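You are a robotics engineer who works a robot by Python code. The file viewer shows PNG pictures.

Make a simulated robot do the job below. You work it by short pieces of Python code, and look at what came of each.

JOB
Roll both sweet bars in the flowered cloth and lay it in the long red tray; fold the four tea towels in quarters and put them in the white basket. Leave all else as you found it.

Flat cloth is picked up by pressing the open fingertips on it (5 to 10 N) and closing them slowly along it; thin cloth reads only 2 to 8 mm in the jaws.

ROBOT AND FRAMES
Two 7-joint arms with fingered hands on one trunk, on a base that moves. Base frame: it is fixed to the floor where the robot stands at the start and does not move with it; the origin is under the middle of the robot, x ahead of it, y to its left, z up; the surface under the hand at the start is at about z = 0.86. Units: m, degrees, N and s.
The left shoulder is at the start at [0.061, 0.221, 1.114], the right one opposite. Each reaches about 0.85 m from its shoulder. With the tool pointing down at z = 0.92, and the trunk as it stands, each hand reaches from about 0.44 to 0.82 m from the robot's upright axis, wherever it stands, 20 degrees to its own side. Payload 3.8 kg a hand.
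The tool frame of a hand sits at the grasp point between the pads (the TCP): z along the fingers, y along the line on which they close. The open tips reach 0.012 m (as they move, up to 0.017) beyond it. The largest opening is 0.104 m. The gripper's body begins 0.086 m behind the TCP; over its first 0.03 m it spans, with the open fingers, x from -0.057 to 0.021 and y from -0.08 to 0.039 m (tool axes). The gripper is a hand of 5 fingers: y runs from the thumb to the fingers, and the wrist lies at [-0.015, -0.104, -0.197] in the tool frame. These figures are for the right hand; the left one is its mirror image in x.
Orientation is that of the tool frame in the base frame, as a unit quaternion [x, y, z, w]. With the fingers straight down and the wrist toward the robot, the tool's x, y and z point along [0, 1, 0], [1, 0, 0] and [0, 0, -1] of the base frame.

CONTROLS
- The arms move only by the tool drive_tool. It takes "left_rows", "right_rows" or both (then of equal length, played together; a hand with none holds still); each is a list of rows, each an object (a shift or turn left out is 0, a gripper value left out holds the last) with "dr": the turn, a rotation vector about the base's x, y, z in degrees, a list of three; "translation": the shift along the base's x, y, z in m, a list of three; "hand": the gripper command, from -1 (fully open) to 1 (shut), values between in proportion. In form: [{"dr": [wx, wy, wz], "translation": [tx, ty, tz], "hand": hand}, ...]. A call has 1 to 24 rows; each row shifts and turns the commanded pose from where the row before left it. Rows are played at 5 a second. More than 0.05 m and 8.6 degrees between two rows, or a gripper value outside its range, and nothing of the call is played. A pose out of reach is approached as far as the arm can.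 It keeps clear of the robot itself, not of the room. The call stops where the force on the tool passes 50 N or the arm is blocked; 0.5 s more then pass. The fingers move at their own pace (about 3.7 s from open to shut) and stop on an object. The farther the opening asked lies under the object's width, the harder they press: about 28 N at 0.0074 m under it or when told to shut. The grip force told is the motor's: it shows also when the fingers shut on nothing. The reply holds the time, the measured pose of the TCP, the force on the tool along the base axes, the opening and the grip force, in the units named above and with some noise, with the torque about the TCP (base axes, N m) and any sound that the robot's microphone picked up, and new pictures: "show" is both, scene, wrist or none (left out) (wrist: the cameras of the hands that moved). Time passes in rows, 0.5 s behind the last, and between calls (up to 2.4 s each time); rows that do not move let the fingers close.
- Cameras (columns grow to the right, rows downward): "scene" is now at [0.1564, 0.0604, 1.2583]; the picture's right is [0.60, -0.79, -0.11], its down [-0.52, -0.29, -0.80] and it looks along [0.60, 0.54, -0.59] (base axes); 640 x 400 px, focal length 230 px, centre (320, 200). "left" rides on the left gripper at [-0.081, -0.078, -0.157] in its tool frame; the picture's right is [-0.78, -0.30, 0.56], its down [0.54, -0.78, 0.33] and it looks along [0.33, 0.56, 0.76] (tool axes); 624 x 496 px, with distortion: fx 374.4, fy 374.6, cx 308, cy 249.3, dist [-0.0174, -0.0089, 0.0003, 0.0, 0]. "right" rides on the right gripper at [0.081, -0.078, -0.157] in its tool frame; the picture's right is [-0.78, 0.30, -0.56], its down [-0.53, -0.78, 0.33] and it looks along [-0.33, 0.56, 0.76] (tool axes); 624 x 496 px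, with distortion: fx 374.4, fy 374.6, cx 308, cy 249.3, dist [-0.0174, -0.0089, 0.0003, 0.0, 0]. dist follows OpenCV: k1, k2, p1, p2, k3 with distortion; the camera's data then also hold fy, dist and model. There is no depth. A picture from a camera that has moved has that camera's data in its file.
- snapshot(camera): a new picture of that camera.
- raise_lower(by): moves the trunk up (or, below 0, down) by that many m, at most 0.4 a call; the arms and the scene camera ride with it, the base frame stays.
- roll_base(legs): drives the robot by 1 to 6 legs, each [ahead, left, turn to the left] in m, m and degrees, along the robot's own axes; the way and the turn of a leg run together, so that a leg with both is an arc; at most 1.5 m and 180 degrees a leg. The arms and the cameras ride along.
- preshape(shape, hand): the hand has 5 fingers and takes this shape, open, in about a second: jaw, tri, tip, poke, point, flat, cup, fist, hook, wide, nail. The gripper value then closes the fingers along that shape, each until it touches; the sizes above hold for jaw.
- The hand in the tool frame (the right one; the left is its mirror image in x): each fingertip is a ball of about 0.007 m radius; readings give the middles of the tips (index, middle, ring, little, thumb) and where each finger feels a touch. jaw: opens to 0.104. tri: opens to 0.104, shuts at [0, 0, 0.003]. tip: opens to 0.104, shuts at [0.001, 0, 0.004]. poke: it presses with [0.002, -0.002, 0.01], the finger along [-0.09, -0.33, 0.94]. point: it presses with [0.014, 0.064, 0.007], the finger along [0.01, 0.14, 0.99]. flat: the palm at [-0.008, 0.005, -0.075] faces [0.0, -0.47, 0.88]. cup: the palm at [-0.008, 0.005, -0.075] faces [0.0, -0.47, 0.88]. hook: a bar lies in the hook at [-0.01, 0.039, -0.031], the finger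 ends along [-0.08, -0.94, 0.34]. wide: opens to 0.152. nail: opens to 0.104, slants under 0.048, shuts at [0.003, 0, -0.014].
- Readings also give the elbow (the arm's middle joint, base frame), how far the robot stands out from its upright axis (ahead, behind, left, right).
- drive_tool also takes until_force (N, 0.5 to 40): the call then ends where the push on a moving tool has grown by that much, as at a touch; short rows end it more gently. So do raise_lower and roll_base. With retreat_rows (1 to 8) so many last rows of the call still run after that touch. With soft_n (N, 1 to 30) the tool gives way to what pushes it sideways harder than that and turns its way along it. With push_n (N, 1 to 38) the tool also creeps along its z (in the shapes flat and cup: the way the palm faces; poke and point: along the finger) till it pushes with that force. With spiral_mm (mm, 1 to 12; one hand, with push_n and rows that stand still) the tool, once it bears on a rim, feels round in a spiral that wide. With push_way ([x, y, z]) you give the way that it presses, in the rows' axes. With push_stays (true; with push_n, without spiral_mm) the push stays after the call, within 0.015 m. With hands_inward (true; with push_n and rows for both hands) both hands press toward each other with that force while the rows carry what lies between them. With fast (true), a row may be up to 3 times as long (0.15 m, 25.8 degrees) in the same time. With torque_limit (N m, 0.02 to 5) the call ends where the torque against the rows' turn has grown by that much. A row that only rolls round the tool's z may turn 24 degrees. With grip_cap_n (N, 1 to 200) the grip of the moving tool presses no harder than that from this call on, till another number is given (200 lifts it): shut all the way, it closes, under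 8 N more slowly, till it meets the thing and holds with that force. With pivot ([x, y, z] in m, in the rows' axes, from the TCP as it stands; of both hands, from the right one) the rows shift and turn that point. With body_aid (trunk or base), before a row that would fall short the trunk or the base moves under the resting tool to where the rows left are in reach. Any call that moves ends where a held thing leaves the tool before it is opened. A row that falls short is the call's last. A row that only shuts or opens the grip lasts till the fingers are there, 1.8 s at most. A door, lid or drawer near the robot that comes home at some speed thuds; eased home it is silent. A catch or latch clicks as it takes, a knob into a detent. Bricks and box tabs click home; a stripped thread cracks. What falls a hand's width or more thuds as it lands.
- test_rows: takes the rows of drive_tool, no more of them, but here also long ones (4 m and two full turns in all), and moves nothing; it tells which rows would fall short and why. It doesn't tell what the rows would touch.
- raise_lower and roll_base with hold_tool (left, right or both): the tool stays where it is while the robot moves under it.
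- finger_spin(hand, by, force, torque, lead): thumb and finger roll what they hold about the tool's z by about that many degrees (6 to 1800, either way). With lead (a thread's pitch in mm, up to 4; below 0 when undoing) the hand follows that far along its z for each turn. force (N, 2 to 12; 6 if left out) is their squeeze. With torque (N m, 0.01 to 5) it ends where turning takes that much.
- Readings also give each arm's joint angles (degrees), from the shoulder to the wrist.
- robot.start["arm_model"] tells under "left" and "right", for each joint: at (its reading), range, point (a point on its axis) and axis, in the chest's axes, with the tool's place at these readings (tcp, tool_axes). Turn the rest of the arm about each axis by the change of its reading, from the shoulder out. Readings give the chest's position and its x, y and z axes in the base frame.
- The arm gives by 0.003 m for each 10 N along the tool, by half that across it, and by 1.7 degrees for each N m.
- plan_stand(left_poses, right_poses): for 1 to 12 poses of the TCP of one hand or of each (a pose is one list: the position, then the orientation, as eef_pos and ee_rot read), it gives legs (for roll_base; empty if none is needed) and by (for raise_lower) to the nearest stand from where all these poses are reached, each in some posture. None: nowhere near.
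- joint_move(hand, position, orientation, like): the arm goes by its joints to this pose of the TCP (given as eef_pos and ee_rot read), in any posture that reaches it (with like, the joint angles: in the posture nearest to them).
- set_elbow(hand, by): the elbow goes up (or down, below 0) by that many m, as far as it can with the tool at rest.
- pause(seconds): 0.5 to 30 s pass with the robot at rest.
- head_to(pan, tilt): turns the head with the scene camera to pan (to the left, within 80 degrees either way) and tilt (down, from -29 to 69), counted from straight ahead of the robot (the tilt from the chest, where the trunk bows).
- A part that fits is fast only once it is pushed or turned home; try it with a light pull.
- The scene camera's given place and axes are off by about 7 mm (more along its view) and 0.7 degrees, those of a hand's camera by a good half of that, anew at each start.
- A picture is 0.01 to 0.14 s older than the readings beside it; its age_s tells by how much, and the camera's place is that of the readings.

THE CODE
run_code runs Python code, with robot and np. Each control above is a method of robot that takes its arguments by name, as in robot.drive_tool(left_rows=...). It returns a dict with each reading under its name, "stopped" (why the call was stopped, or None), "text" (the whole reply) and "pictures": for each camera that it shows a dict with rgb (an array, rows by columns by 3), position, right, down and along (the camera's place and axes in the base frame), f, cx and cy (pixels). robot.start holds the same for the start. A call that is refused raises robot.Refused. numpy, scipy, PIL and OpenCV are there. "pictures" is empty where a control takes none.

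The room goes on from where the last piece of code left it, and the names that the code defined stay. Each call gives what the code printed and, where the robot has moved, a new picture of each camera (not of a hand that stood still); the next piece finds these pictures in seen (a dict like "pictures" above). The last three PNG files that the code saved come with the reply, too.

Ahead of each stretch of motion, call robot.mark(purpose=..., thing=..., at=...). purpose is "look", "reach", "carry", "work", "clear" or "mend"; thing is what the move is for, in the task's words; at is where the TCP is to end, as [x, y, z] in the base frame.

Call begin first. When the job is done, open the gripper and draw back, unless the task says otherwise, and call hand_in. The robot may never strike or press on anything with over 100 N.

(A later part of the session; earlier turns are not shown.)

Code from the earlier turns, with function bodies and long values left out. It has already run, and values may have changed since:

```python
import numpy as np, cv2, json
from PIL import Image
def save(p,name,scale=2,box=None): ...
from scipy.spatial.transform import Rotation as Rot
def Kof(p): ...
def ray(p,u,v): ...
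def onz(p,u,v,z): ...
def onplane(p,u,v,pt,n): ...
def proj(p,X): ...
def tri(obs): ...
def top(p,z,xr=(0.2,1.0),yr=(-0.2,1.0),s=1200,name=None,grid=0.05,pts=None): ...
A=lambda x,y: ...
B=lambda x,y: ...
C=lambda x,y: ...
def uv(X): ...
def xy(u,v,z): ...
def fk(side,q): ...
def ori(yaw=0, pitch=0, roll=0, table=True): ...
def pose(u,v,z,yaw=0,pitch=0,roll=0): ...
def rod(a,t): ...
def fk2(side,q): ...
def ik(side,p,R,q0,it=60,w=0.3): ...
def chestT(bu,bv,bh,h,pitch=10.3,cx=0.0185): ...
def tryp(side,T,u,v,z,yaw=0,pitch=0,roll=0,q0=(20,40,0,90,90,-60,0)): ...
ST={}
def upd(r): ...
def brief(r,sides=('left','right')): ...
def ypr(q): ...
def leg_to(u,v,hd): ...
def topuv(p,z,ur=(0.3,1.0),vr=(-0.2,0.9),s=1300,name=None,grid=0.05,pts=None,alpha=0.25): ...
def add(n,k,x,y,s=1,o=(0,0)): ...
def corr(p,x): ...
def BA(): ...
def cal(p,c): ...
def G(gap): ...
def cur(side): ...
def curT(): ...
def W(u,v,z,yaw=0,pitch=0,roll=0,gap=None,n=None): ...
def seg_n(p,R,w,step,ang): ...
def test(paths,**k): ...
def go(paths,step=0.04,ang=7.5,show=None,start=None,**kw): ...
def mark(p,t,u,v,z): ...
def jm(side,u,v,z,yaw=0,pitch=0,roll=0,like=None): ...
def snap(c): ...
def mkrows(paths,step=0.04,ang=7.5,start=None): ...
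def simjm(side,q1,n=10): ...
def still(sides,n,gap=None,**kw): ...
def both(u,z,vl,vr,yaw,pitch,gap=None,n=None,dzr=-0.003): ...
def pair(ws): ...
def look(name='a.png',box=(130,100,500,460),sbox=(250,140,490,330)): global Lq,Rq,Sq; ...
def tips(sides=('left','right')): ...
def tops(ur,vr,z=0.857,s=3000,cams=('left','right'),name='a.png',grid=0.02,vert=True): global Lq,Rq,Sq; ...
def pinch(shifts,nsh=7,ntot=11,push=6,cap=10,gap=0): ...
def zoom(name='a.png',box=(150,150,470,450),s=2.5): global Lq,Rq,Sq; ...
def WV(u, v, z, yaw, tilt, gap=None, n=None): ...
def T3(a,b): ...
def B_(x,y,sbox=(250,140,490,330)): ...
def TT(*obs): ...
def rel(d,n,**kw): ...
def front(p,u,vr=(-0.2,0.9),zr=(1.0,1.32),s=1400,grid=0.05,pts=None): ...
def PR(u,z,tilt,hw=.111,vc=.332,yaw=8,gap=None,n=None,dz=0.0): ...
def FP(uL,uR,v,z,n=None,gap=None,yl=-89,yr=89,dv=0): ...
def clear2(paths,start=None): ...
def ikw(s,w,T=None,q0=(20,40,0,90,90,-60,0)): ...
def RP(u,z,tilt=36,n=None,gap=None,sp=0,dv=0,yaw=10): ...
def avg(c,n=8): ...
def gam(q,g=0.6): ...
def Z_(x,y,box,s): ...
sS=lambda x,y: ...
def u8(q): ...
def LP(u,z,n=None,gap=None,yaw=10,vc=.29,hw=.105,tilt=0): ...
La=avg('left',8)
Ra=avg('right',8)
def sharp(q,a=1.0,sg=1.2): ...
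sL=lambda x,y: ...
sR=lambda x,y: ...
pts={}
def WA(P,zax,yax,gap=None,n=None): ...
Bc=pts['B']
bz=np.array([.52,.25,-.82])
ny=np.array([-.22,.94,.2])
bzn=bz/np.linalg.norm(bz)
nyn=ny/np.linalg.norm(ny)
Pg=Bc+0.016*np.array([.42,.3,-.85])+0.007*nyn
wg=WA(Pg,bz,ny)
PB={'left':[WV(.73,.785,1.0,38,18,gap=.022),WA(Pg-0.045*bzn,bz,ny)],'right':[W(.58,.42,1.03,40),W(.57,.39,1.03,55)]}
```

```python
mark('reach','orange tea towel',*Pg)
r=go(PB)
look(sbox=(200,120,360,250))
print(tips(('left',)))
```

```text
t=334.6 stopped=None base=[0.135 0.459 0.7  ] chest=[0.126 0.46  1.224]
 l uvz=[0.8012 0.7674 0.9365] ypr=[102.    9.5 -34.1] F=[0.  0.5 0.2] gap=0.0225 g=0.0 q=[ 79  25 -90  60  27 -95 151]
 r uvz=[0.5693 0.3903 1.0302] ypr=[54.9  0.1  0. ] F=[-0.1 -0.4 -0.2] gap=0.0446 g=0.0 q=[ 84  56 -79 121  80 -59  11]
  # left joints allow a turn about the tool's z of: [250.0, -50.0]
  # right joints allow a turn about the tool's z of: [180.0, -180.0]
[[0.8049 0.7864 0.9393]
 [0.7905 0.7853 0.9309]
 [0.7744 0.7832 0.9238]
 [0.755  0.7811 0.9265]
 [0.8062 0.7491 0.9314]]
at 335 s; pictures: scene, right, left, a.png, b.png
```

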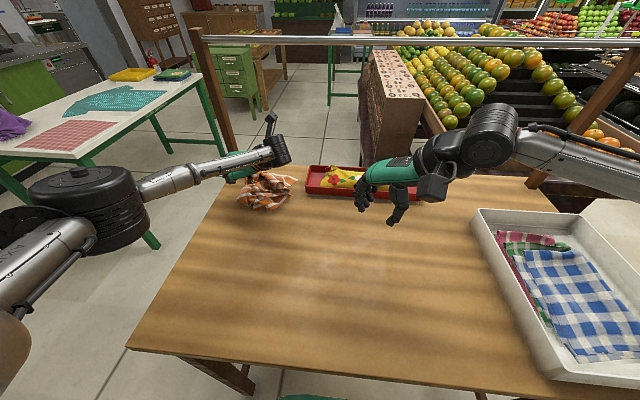

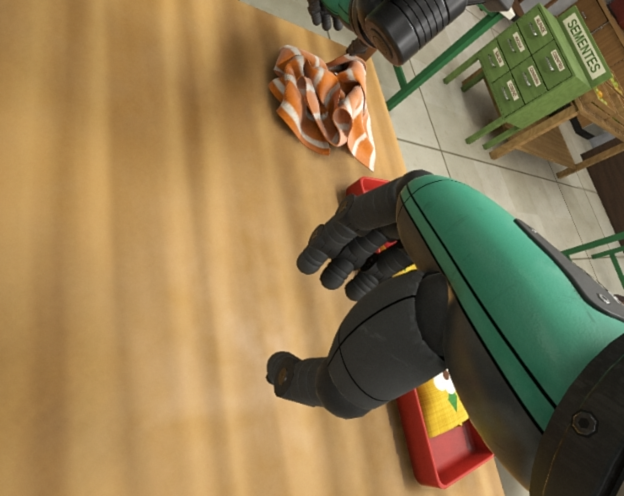

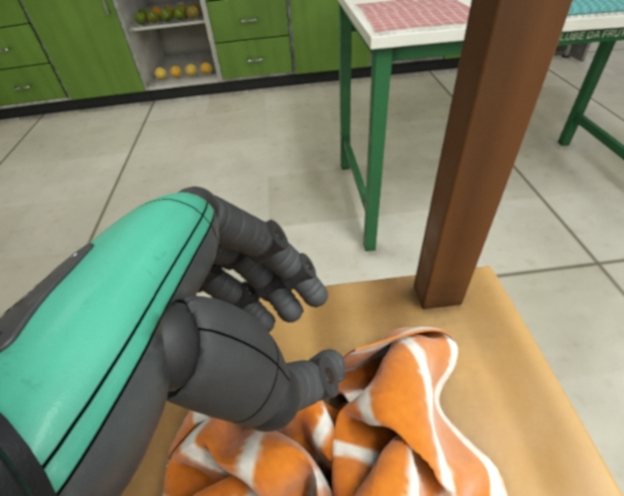

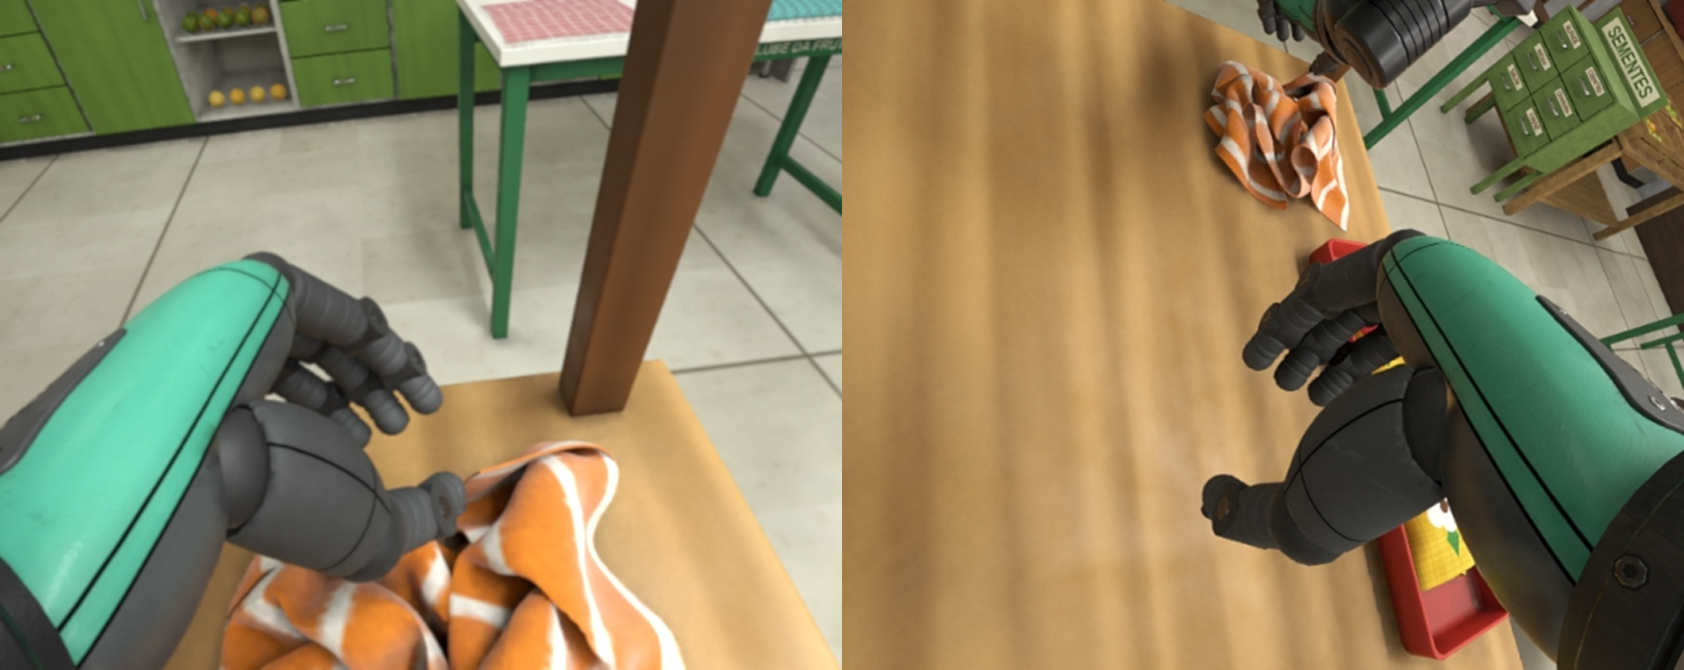

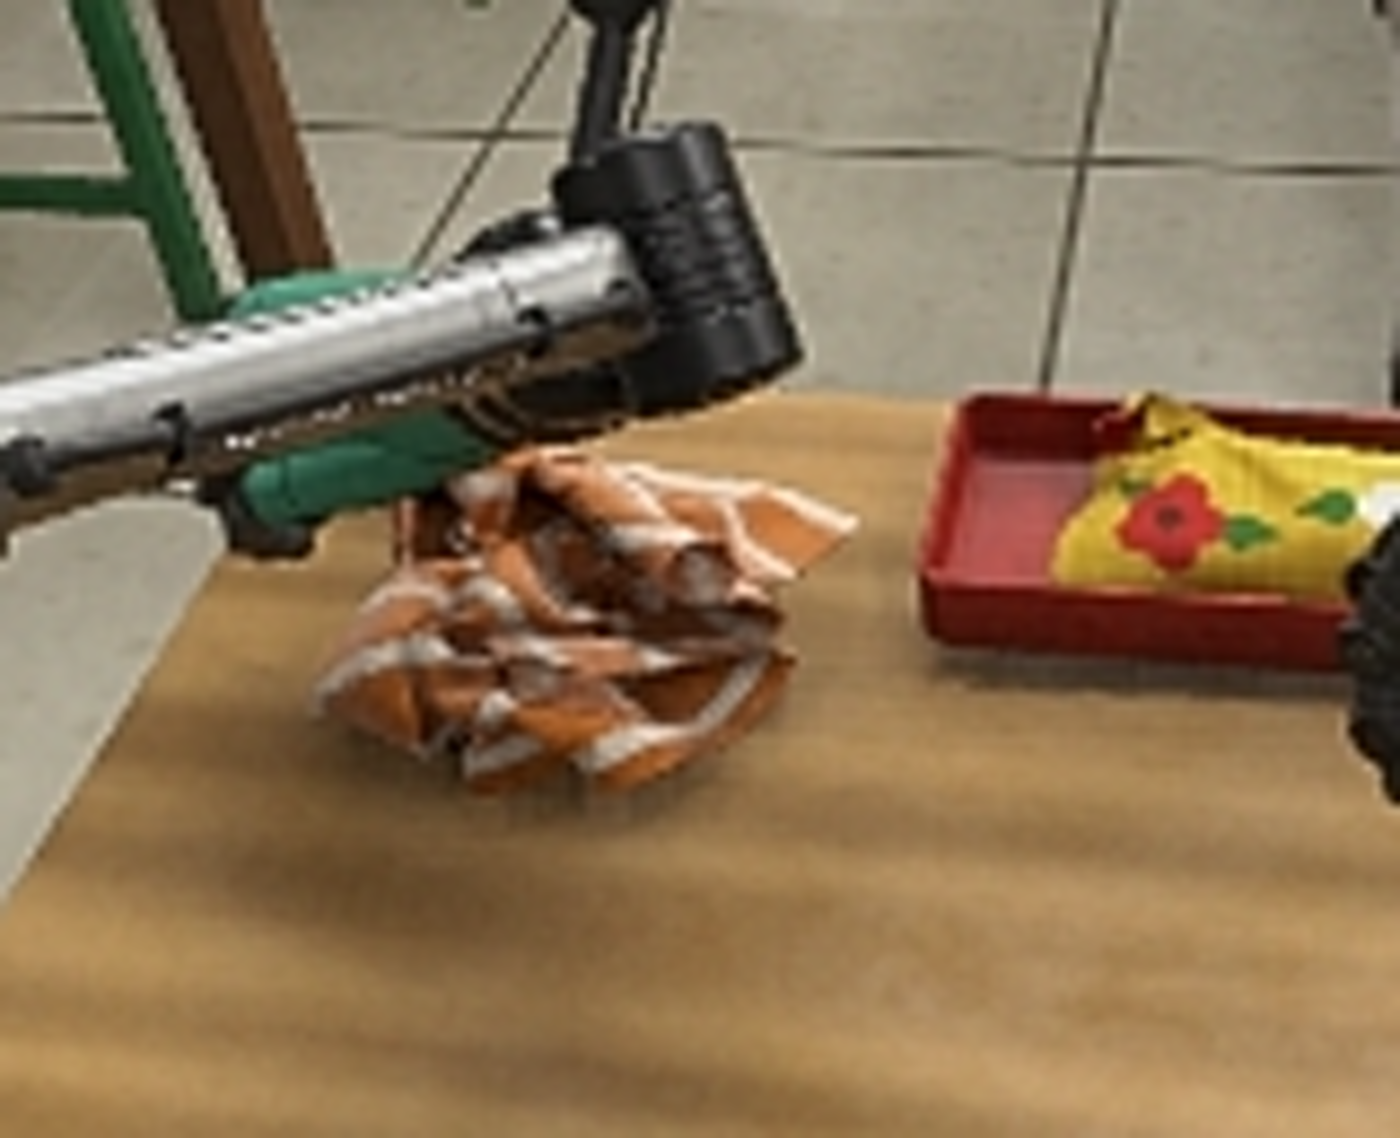

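```python
def overlay(p,P,box,s,name,rad=None,g=.75):
    im=np.asarray(gam(p,g)['rgb'])[box[1]:box[3],box[0]:box[2]]
    im=cv2.resize(im,None,fx=s,fy=s,interpolation=cv2.INTER_CUBIC)
    for k,(X,col,r_) in enumerate(P):
        Xw=xy(*X); m=proj(p,Xw[None,None,:])[0,0]; d=(Xw-np.array(p['position']))@np.array(p['along'])
        c=(int((m[0]-box[0]+.5)*s),int((m[1]-box[1]+.5)*s))
        cv2.circle(im,c,max(3,int(r_*p['f']/d*s)),col,2)
    if name: Image.fromarray(im).save(name)
    return im
L2=avg('left',6)
tp=tips(('left',)); dP=Pg-uv(cur('left')[0])
P=[(Bc,(0,255,0),.001),(pts['B hem end'],(0,255,0),.001),((0.8439,0.7751,0.9055),(0,255,0),.001),((0.8265,0.7544,0.8945),(0,255,0),.001)]+[(t,(0,0,255),.007) for t in tp]+[(t+dP,(255,0,255),.007) for t in tp]
overlay(sharp(L2),P,(250,250,480,450),6,'a.png');
```

```text
at 335 s; pictures: a.png
```

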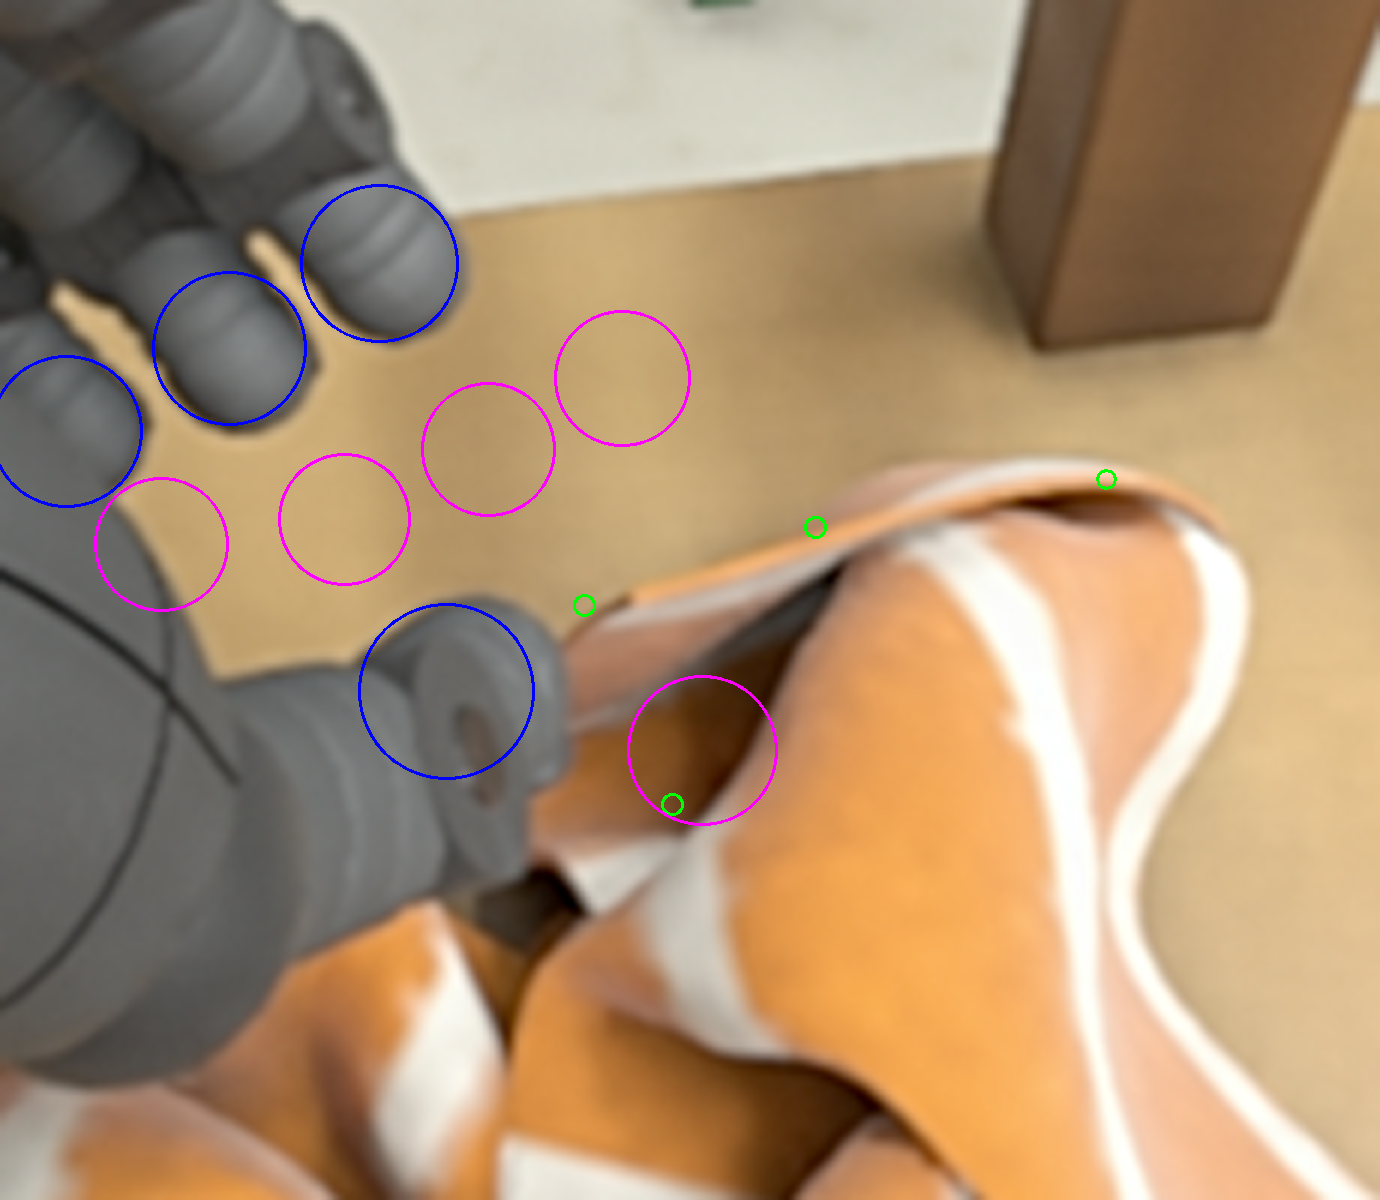

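```python
Pg2=Pg+np.array([.003,0,-.002])
r=go({'left':[WA(Pg2,bz,ny,n=6)]})
L3=snap('left')
r=go({'left':[WA(Pg2-0.004*nyn,bz,ny,gap=0,n=4),WA(Pg2-0.004*nyn,bz,ny,n=4)]},grip_cap_n=10)
print(ST['left_fingertips'])
L4=snap('left')
Image.fromarray(np.hstack([overlay(sharp(p),[],(230,230,450,430),3.6,None) for p in (L3,L4)])).save('a.png')
```

```text
t=336.1 stopped=None base=[0.135 0.459 0.7  ] chest=[0.126 0.459 1.224]
 l uvz=[0.8282 0.7757 0.8987] ypr=[101.9   9.5 -34. ] F=[-0.4  0.1 -0.1] gap=0.0225 g=0.0 q=[ 76  16 -90  40  26 -85 148]
  # left joints allow a turn about the tool's z of: [210.0, -10.0]
t=338.6 stopped=None base=[0.135 0.459 0.7  ] chest=[0.126 0.459 1.224]
 l uvz=[0.829  0.7743 0.897 ] ypr=[101.3   9.6 -33.6] F=[-0.2  0.1  0.1] gap=0.0000 g=10.5 q=[ 76  15 -90  40  26 -84 147]
  # left_mean force: [-0.3, 0.19, 0.05]
  # right_mean force: [0.04, -0.34, -0.15]
  # left joints allow a turn about the tool's z of: [200.0, -10.0]
[[-0.0063, 0.0067, 0.0052], [0.0108, 0.0025, 0.0051], [0.0271, -0.0002, -0.0001], [0.0434, 0.0026, -0.0116], [0.0014, -0.0054, 0.0057]]
at 339 s; pictures: scene, left, a.png
```

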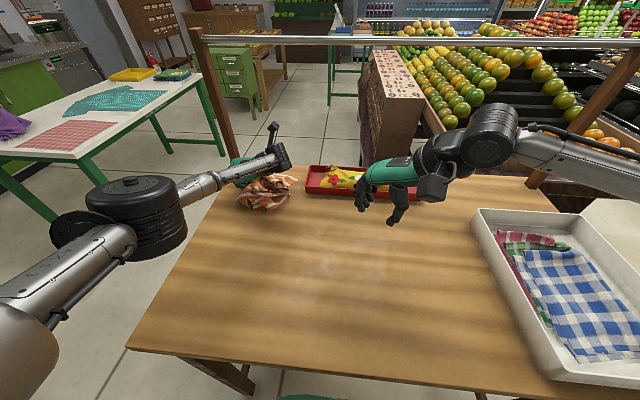

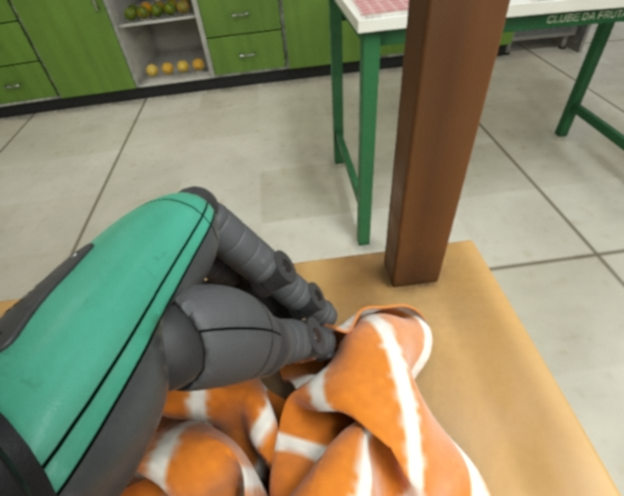

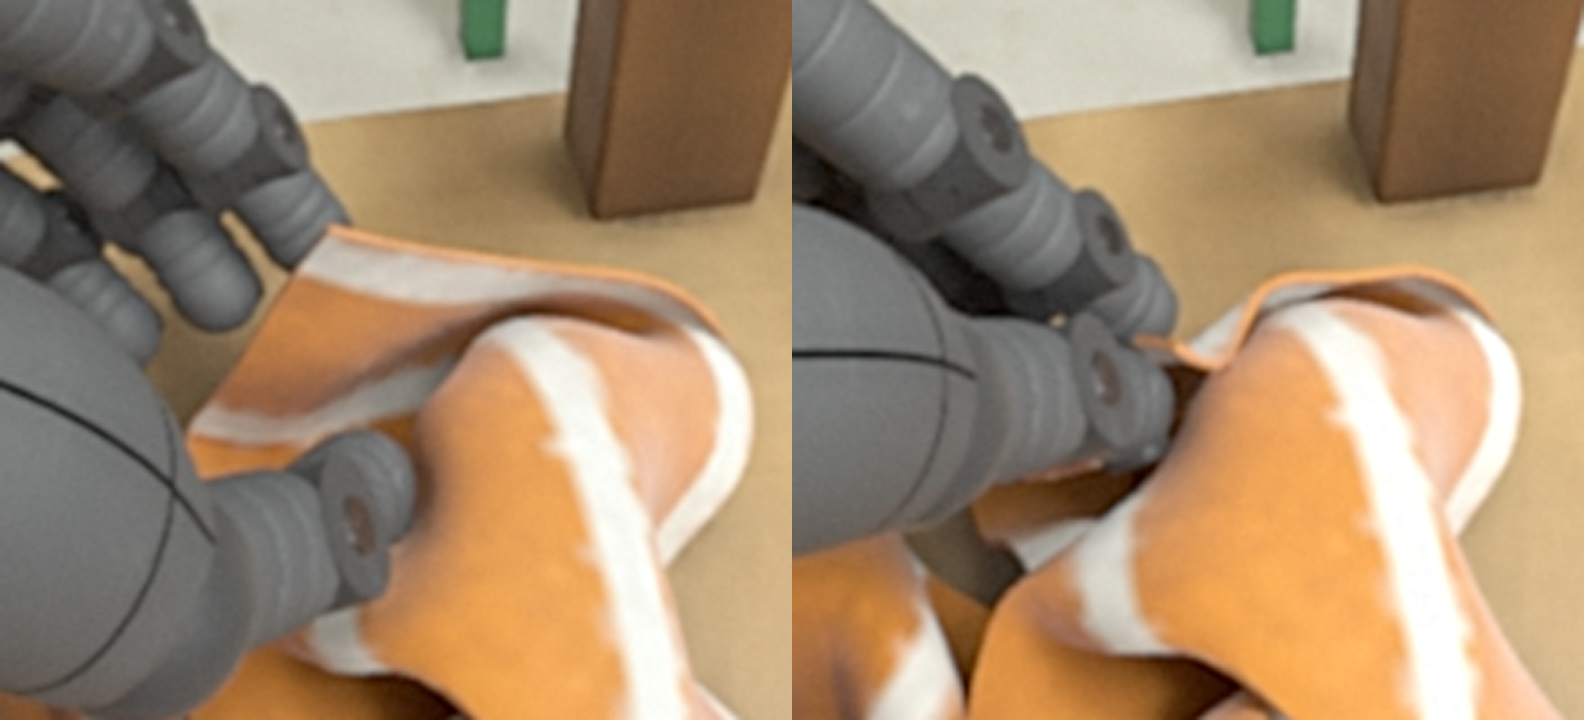

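```python
mark('work','orange tea towel',.60,.60,1.36)
P={'left':[WA(Pg2-0.004*nyn-0.03*bzn,bz,ny,n=4),WV(.765,.765,1.0,80,28,n=6)]}
r=go(P)
look(sbox=(190,110,350,240))
```

```text
t=341.8 stopped=None base=[0.135 0.459 0.7  ] chest=[0.126 0.459 1.224]
 l uvz=[0.7647 0.7643 0.9995] ypr=[ 81.4   4.8 -27.8] F=[-0.1  0.2 -0.1] gap=0.0000 g=9.7 q=[ 85  45 -88  90  35 -91 135]
  # left joints allow a turn about the tool's z of: [110.0, -70.0]
at 342 s; pictures: scene, left, a.png, b.png
```

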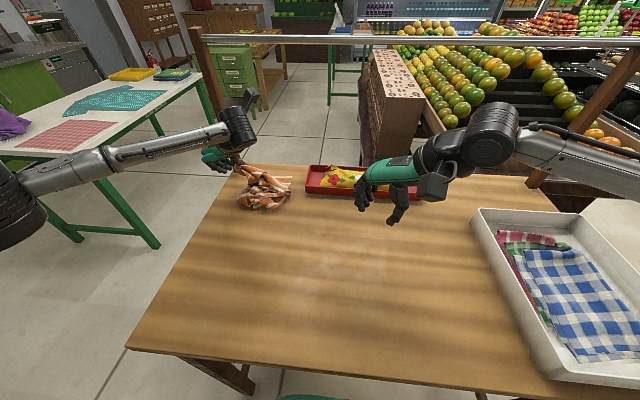

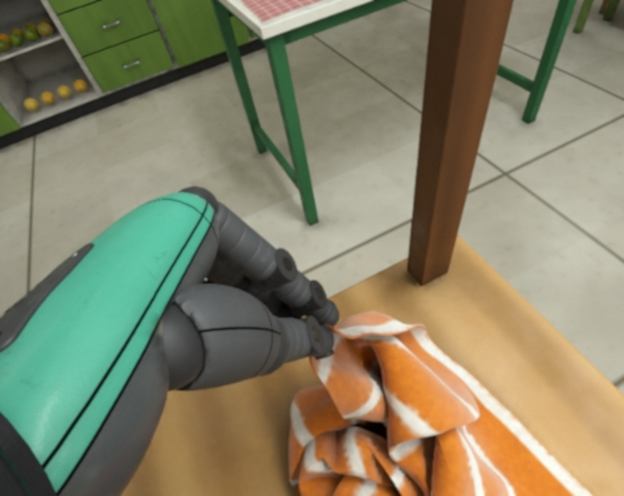

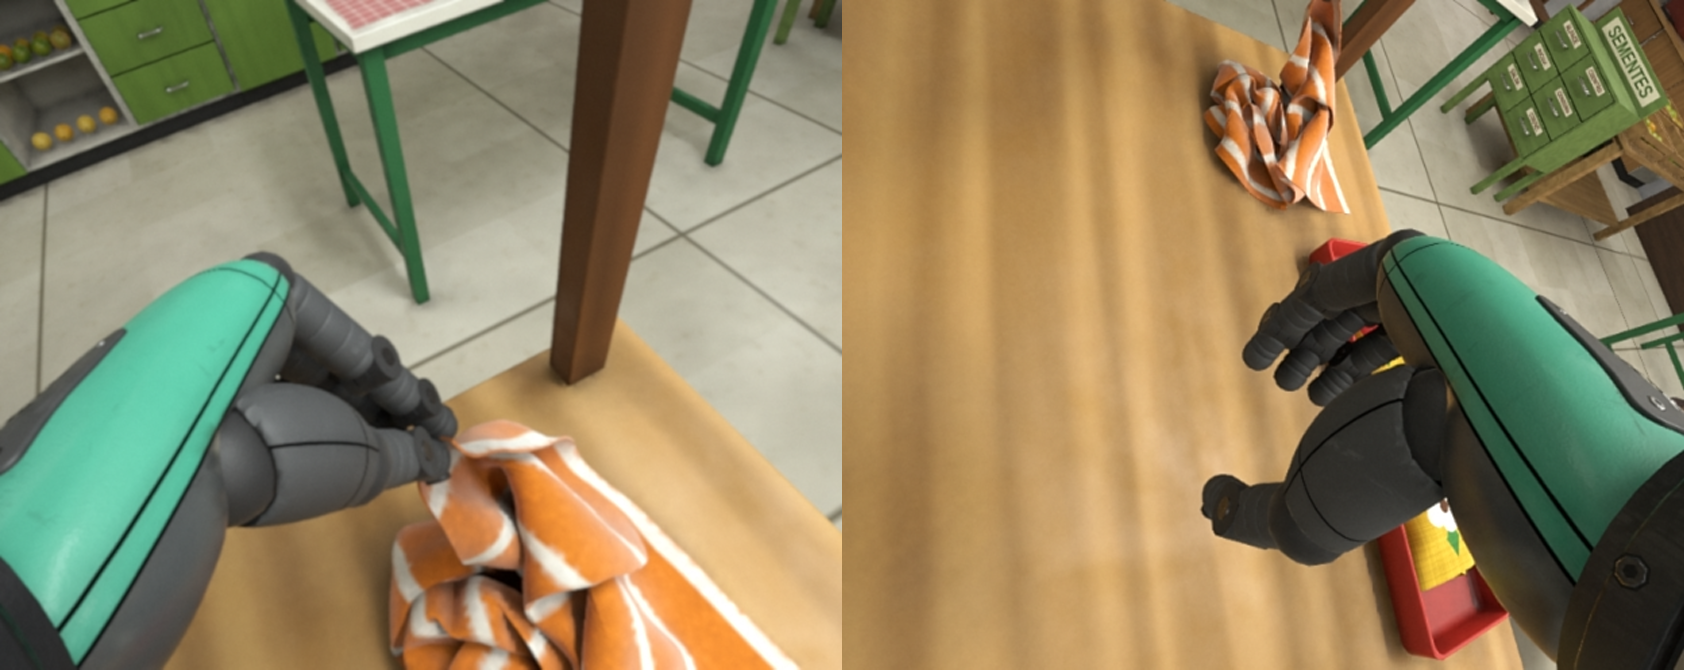

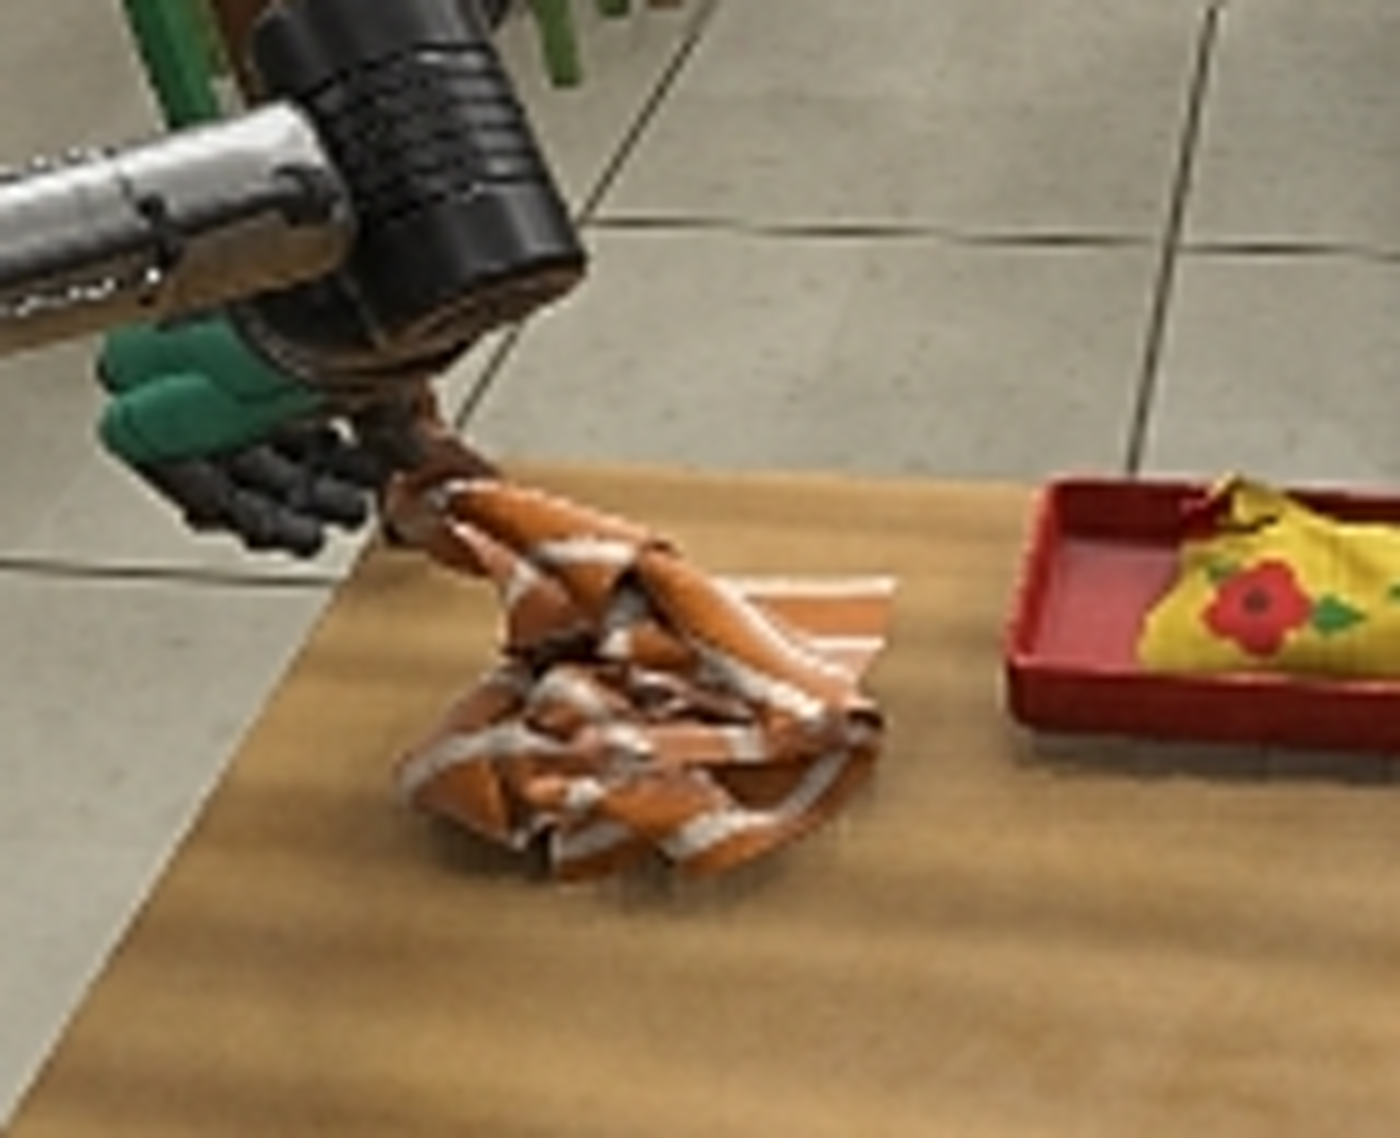

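```python
P={'left':[WV(.73,.745,1.13,50,28),WV(.68,.69,1.27,20,32),WV(.64,.60,1.37,0,38)]}
r=test(P)
r=go(P,step=0.03)
look(sbox=(170,0,470,280))
```

```text
14 rows: every row is in reach
left fingertips at the last pose, as now bent (base frame): [[0.515, 0.711, 1.369], [0.509, 0.728, 1.367], [0.5, 0.743, 1.369], [0.492, 0.758, 1.381], [0.505, 0.717, 1.364]]
t=349.0 stopped=None base=[0.135 0.459 0.7  ] chest=[0.126 0.459 1.225]
 l uvz=[0.6404 0.6002 1.3703] ypr=[ 0.2 38.1 -0.3] F=[ 0.1  0.3 -0.6] gap=0.0000 g=10.1 q=[121  52 -74 119  54 -83  64]
  # left joints allow a turn about the tool's z of: [210.0, -140.0]
at 350 s; pictures: scene, left, a.png, b.png
```

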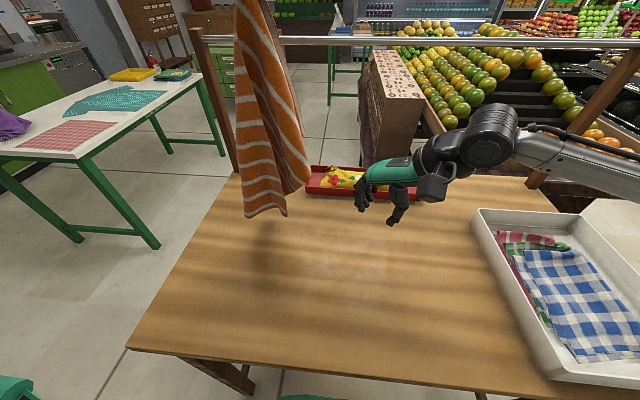

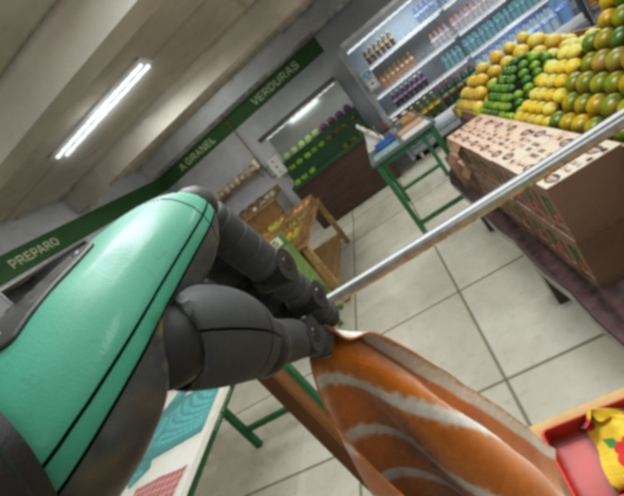

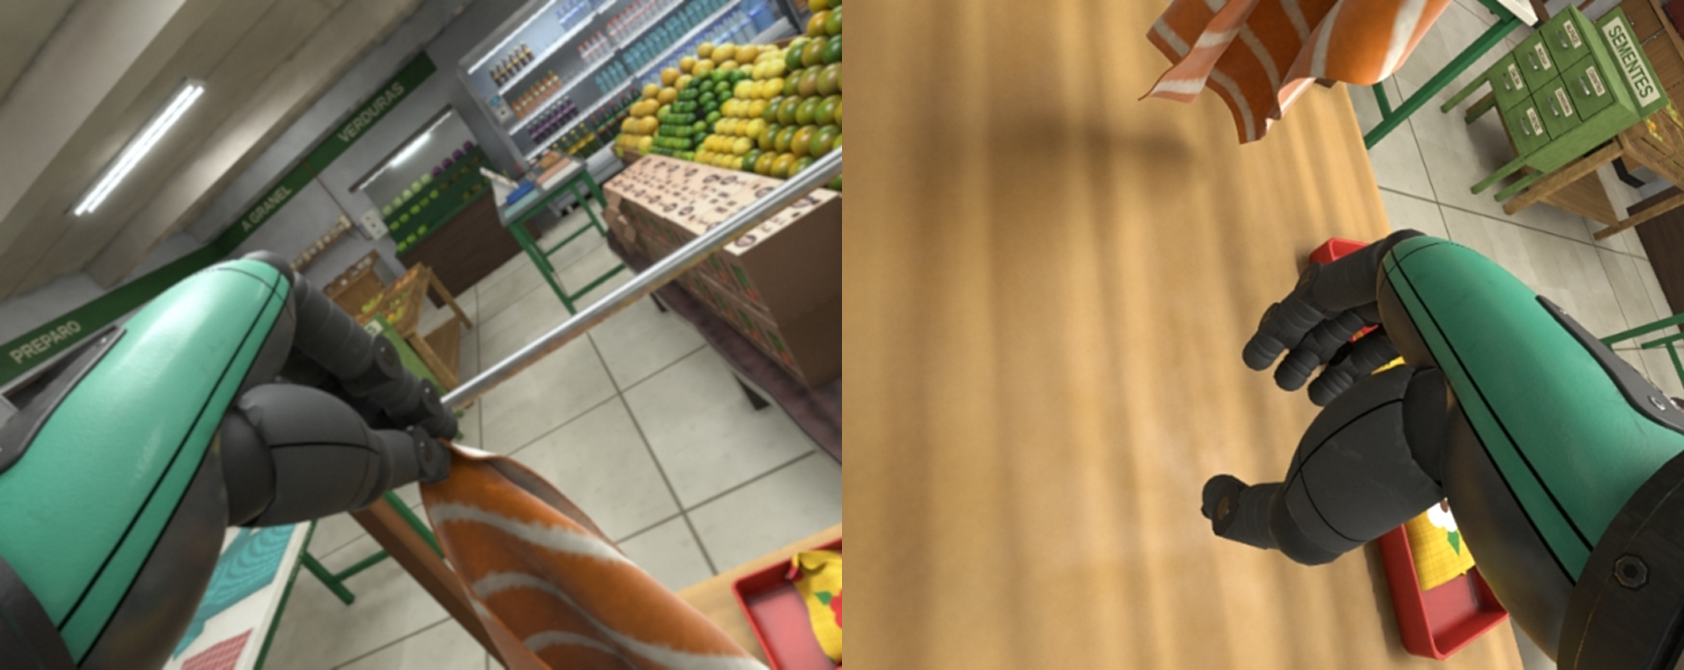

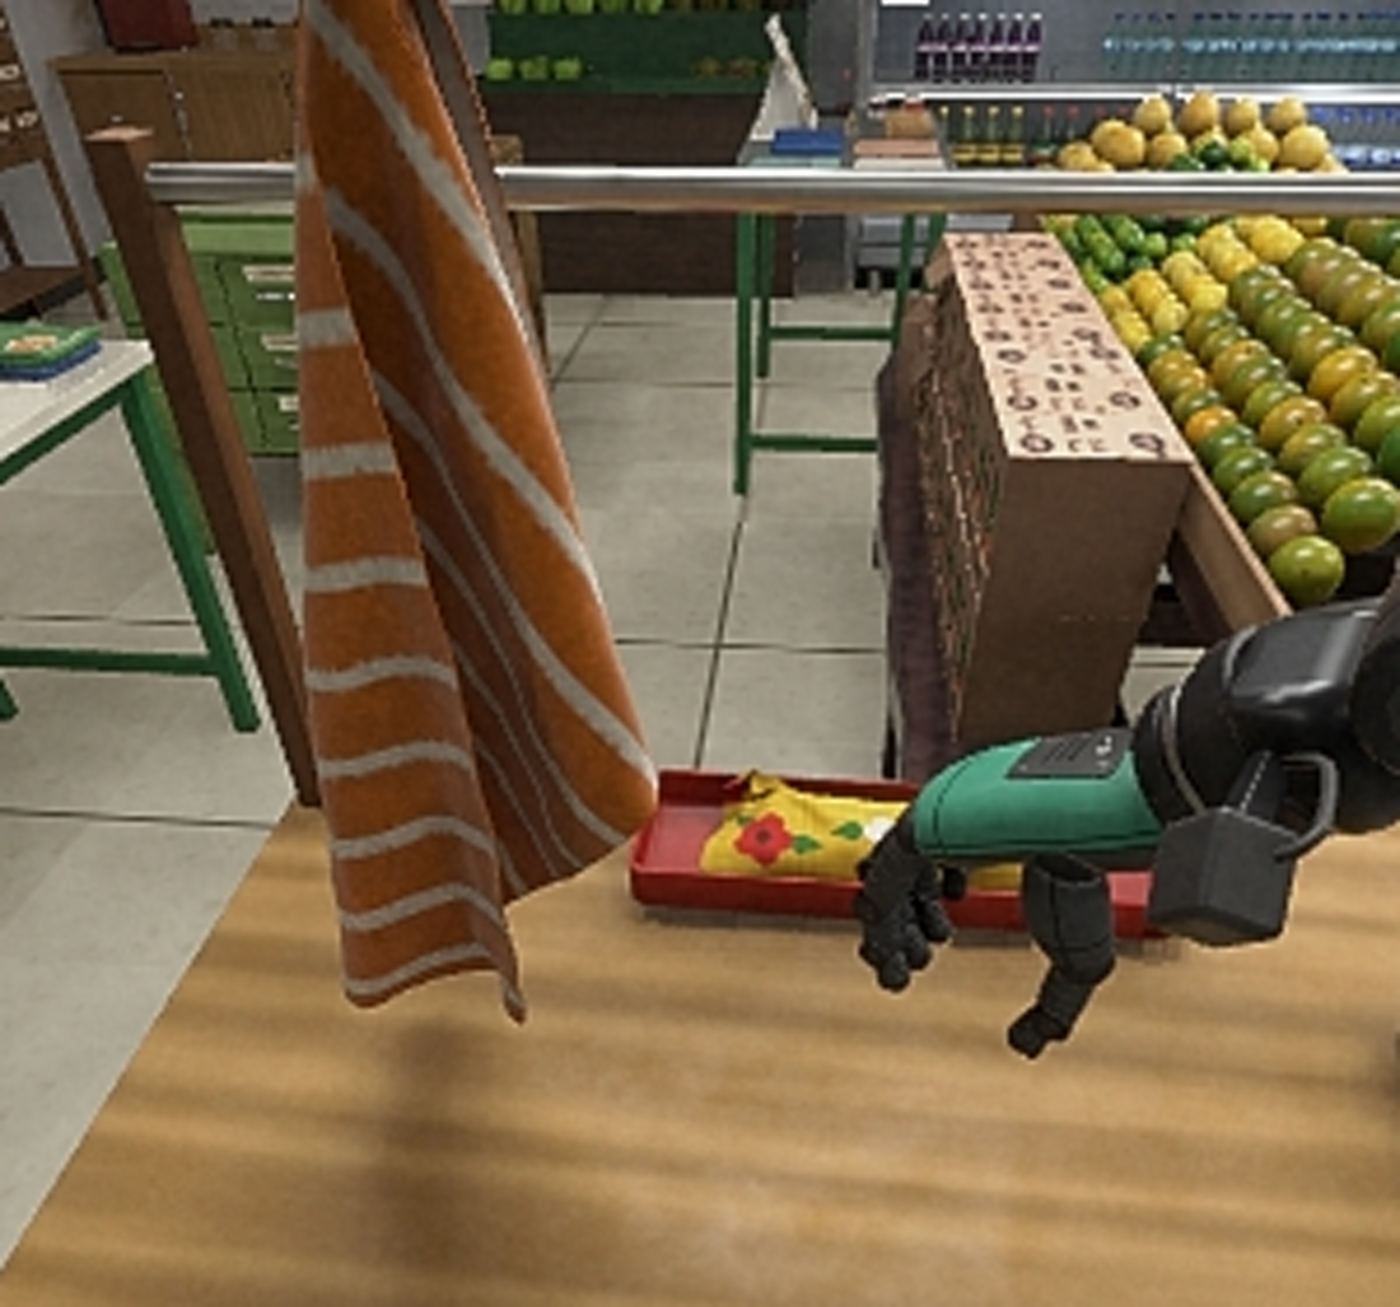

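```python
P={'left':[W(.60,.53,1.37,-80,38)],'right':[WA((.56,.33,1.12),(.25,1,-.25),(1,-.25,0),gap=.05)]}
clear2(P); r=test(P)
ikw('left',P['left'][0],q0=ST['left_joint angles']); ikw('right',P['right'][0],q0=ST['right_joint angles'])
```

```text
clearance [0.251 0.258 0.269 0.282 0.298 0.3   0.301 0.302 0.303 0.304 0.304 0.297 0.291 0.284]
14 rows: every row is in reach
left fingertips at the last pose, as now bent (base frame): [[0.478, 0.631, 1.369], [0.494, 0.639, 1.367], [0.506, 0.65, 1.369], [0.519, 0.661, 1.381], [0.483, 0.642, 1.364]]
right fingertips at the last pose, as now bent (base frame): [[0.512, 0.44, 1.124], [0.512, 0.436, 1.108], [0.513, 0.429, 1.093], [0.514, 0.413, 1.082], [0.453, 0.44, 1.119]]
l [0.6  0.53 1.37] [ 82.  34. -26.  90. 111. -78. -22.] err 0.000 elbow [0.41 0.83 1.2 ]
r [0.56 0.33 1.12] [ 108.   95. -119.  141.   -0.  -10.  160.] err 0.000 elbow [ 0.17 -0.05  1.21]
at 352 s; pictures: scene
```

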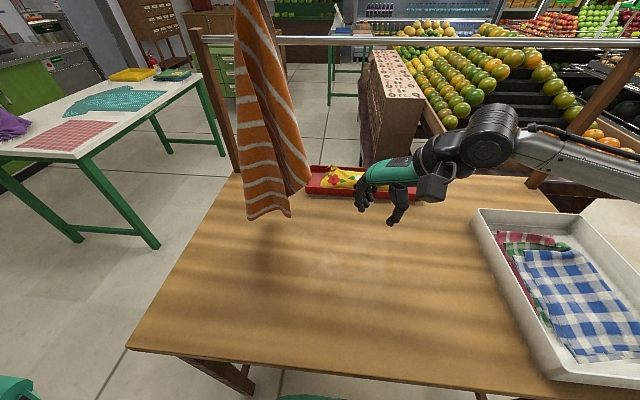

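```python
P={'left':[W(.67,.58,1.37,-80,38)],'right':[WA((.63,.38,1.13),(.25,1,-.45),(1,-.25,0),gap=.05)]}
ikw('left',P['left'][0],q0=ST['left_joint angles']); ikw('right',P['right'][0],q0=ST['right_joint angles'])
r=test(P)
mark('reach','orange tea towel',.63,.38,1.13)
r=go(P)
look(sbox=(170,0,470,280))
```

```text
l [0.67 0.58 1.37] [ 89.  30. -27.  67. 112. -86. -36.] err 0.000 elbow [0.42 0.82 1.22]
r [0.63 0.38 1.13] [ 45.  67. -43. 130.  46. -35. 107.] err 0.000 elbow [ 0.27 -0.02  1.14]
13 rows: every row is in reach
left fingertips at the last pose, as now bent (base frame): [[0.535, 0.693, 1.369], [0.551, 0.702, 1.367], [0.564, 0.713, 1.369], [0.577, 0.724, 1.381], [0.54, 0.704, 1.364]]
right fingertips at the last pose, as now bent (base frame): [[0.57, 0.505, 1.134], [0.57, 0.498, 1.118], [0.571, 0.489, 1.105], [0.572, 0.471, 1.096], [0.511, 0.504, 1.129]]
t=358.4 stopped=None base=[0.135 0.459 0.7  ] chest=[0.126 0.459 1.226]
 l uvz=[0.669 0.579 1.37 ] ypr=[-80.5  38.3   0.5] F=[ 0.8  0.4 -0.2] gap=0.0000 g=9.6 q=[ 99  41 -52  67 133 -76 -43]
 r uvz=[0.6307 0.3799 1.1305] ypr=[-13.8  -0.1  66.6] F=[ 5.  -0.  -0.8] gap=0.0497 g=0.1 q=[ 64  72 -63 130  43 -29 117]
  # left joints allow a turn about the tool's z of: [40.0, -170.0]
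  # right joints allow a turn about the tool's z of: [120.0, -360.0]
at 359 s; pictures: scene, right, left, a.png, b.png
```

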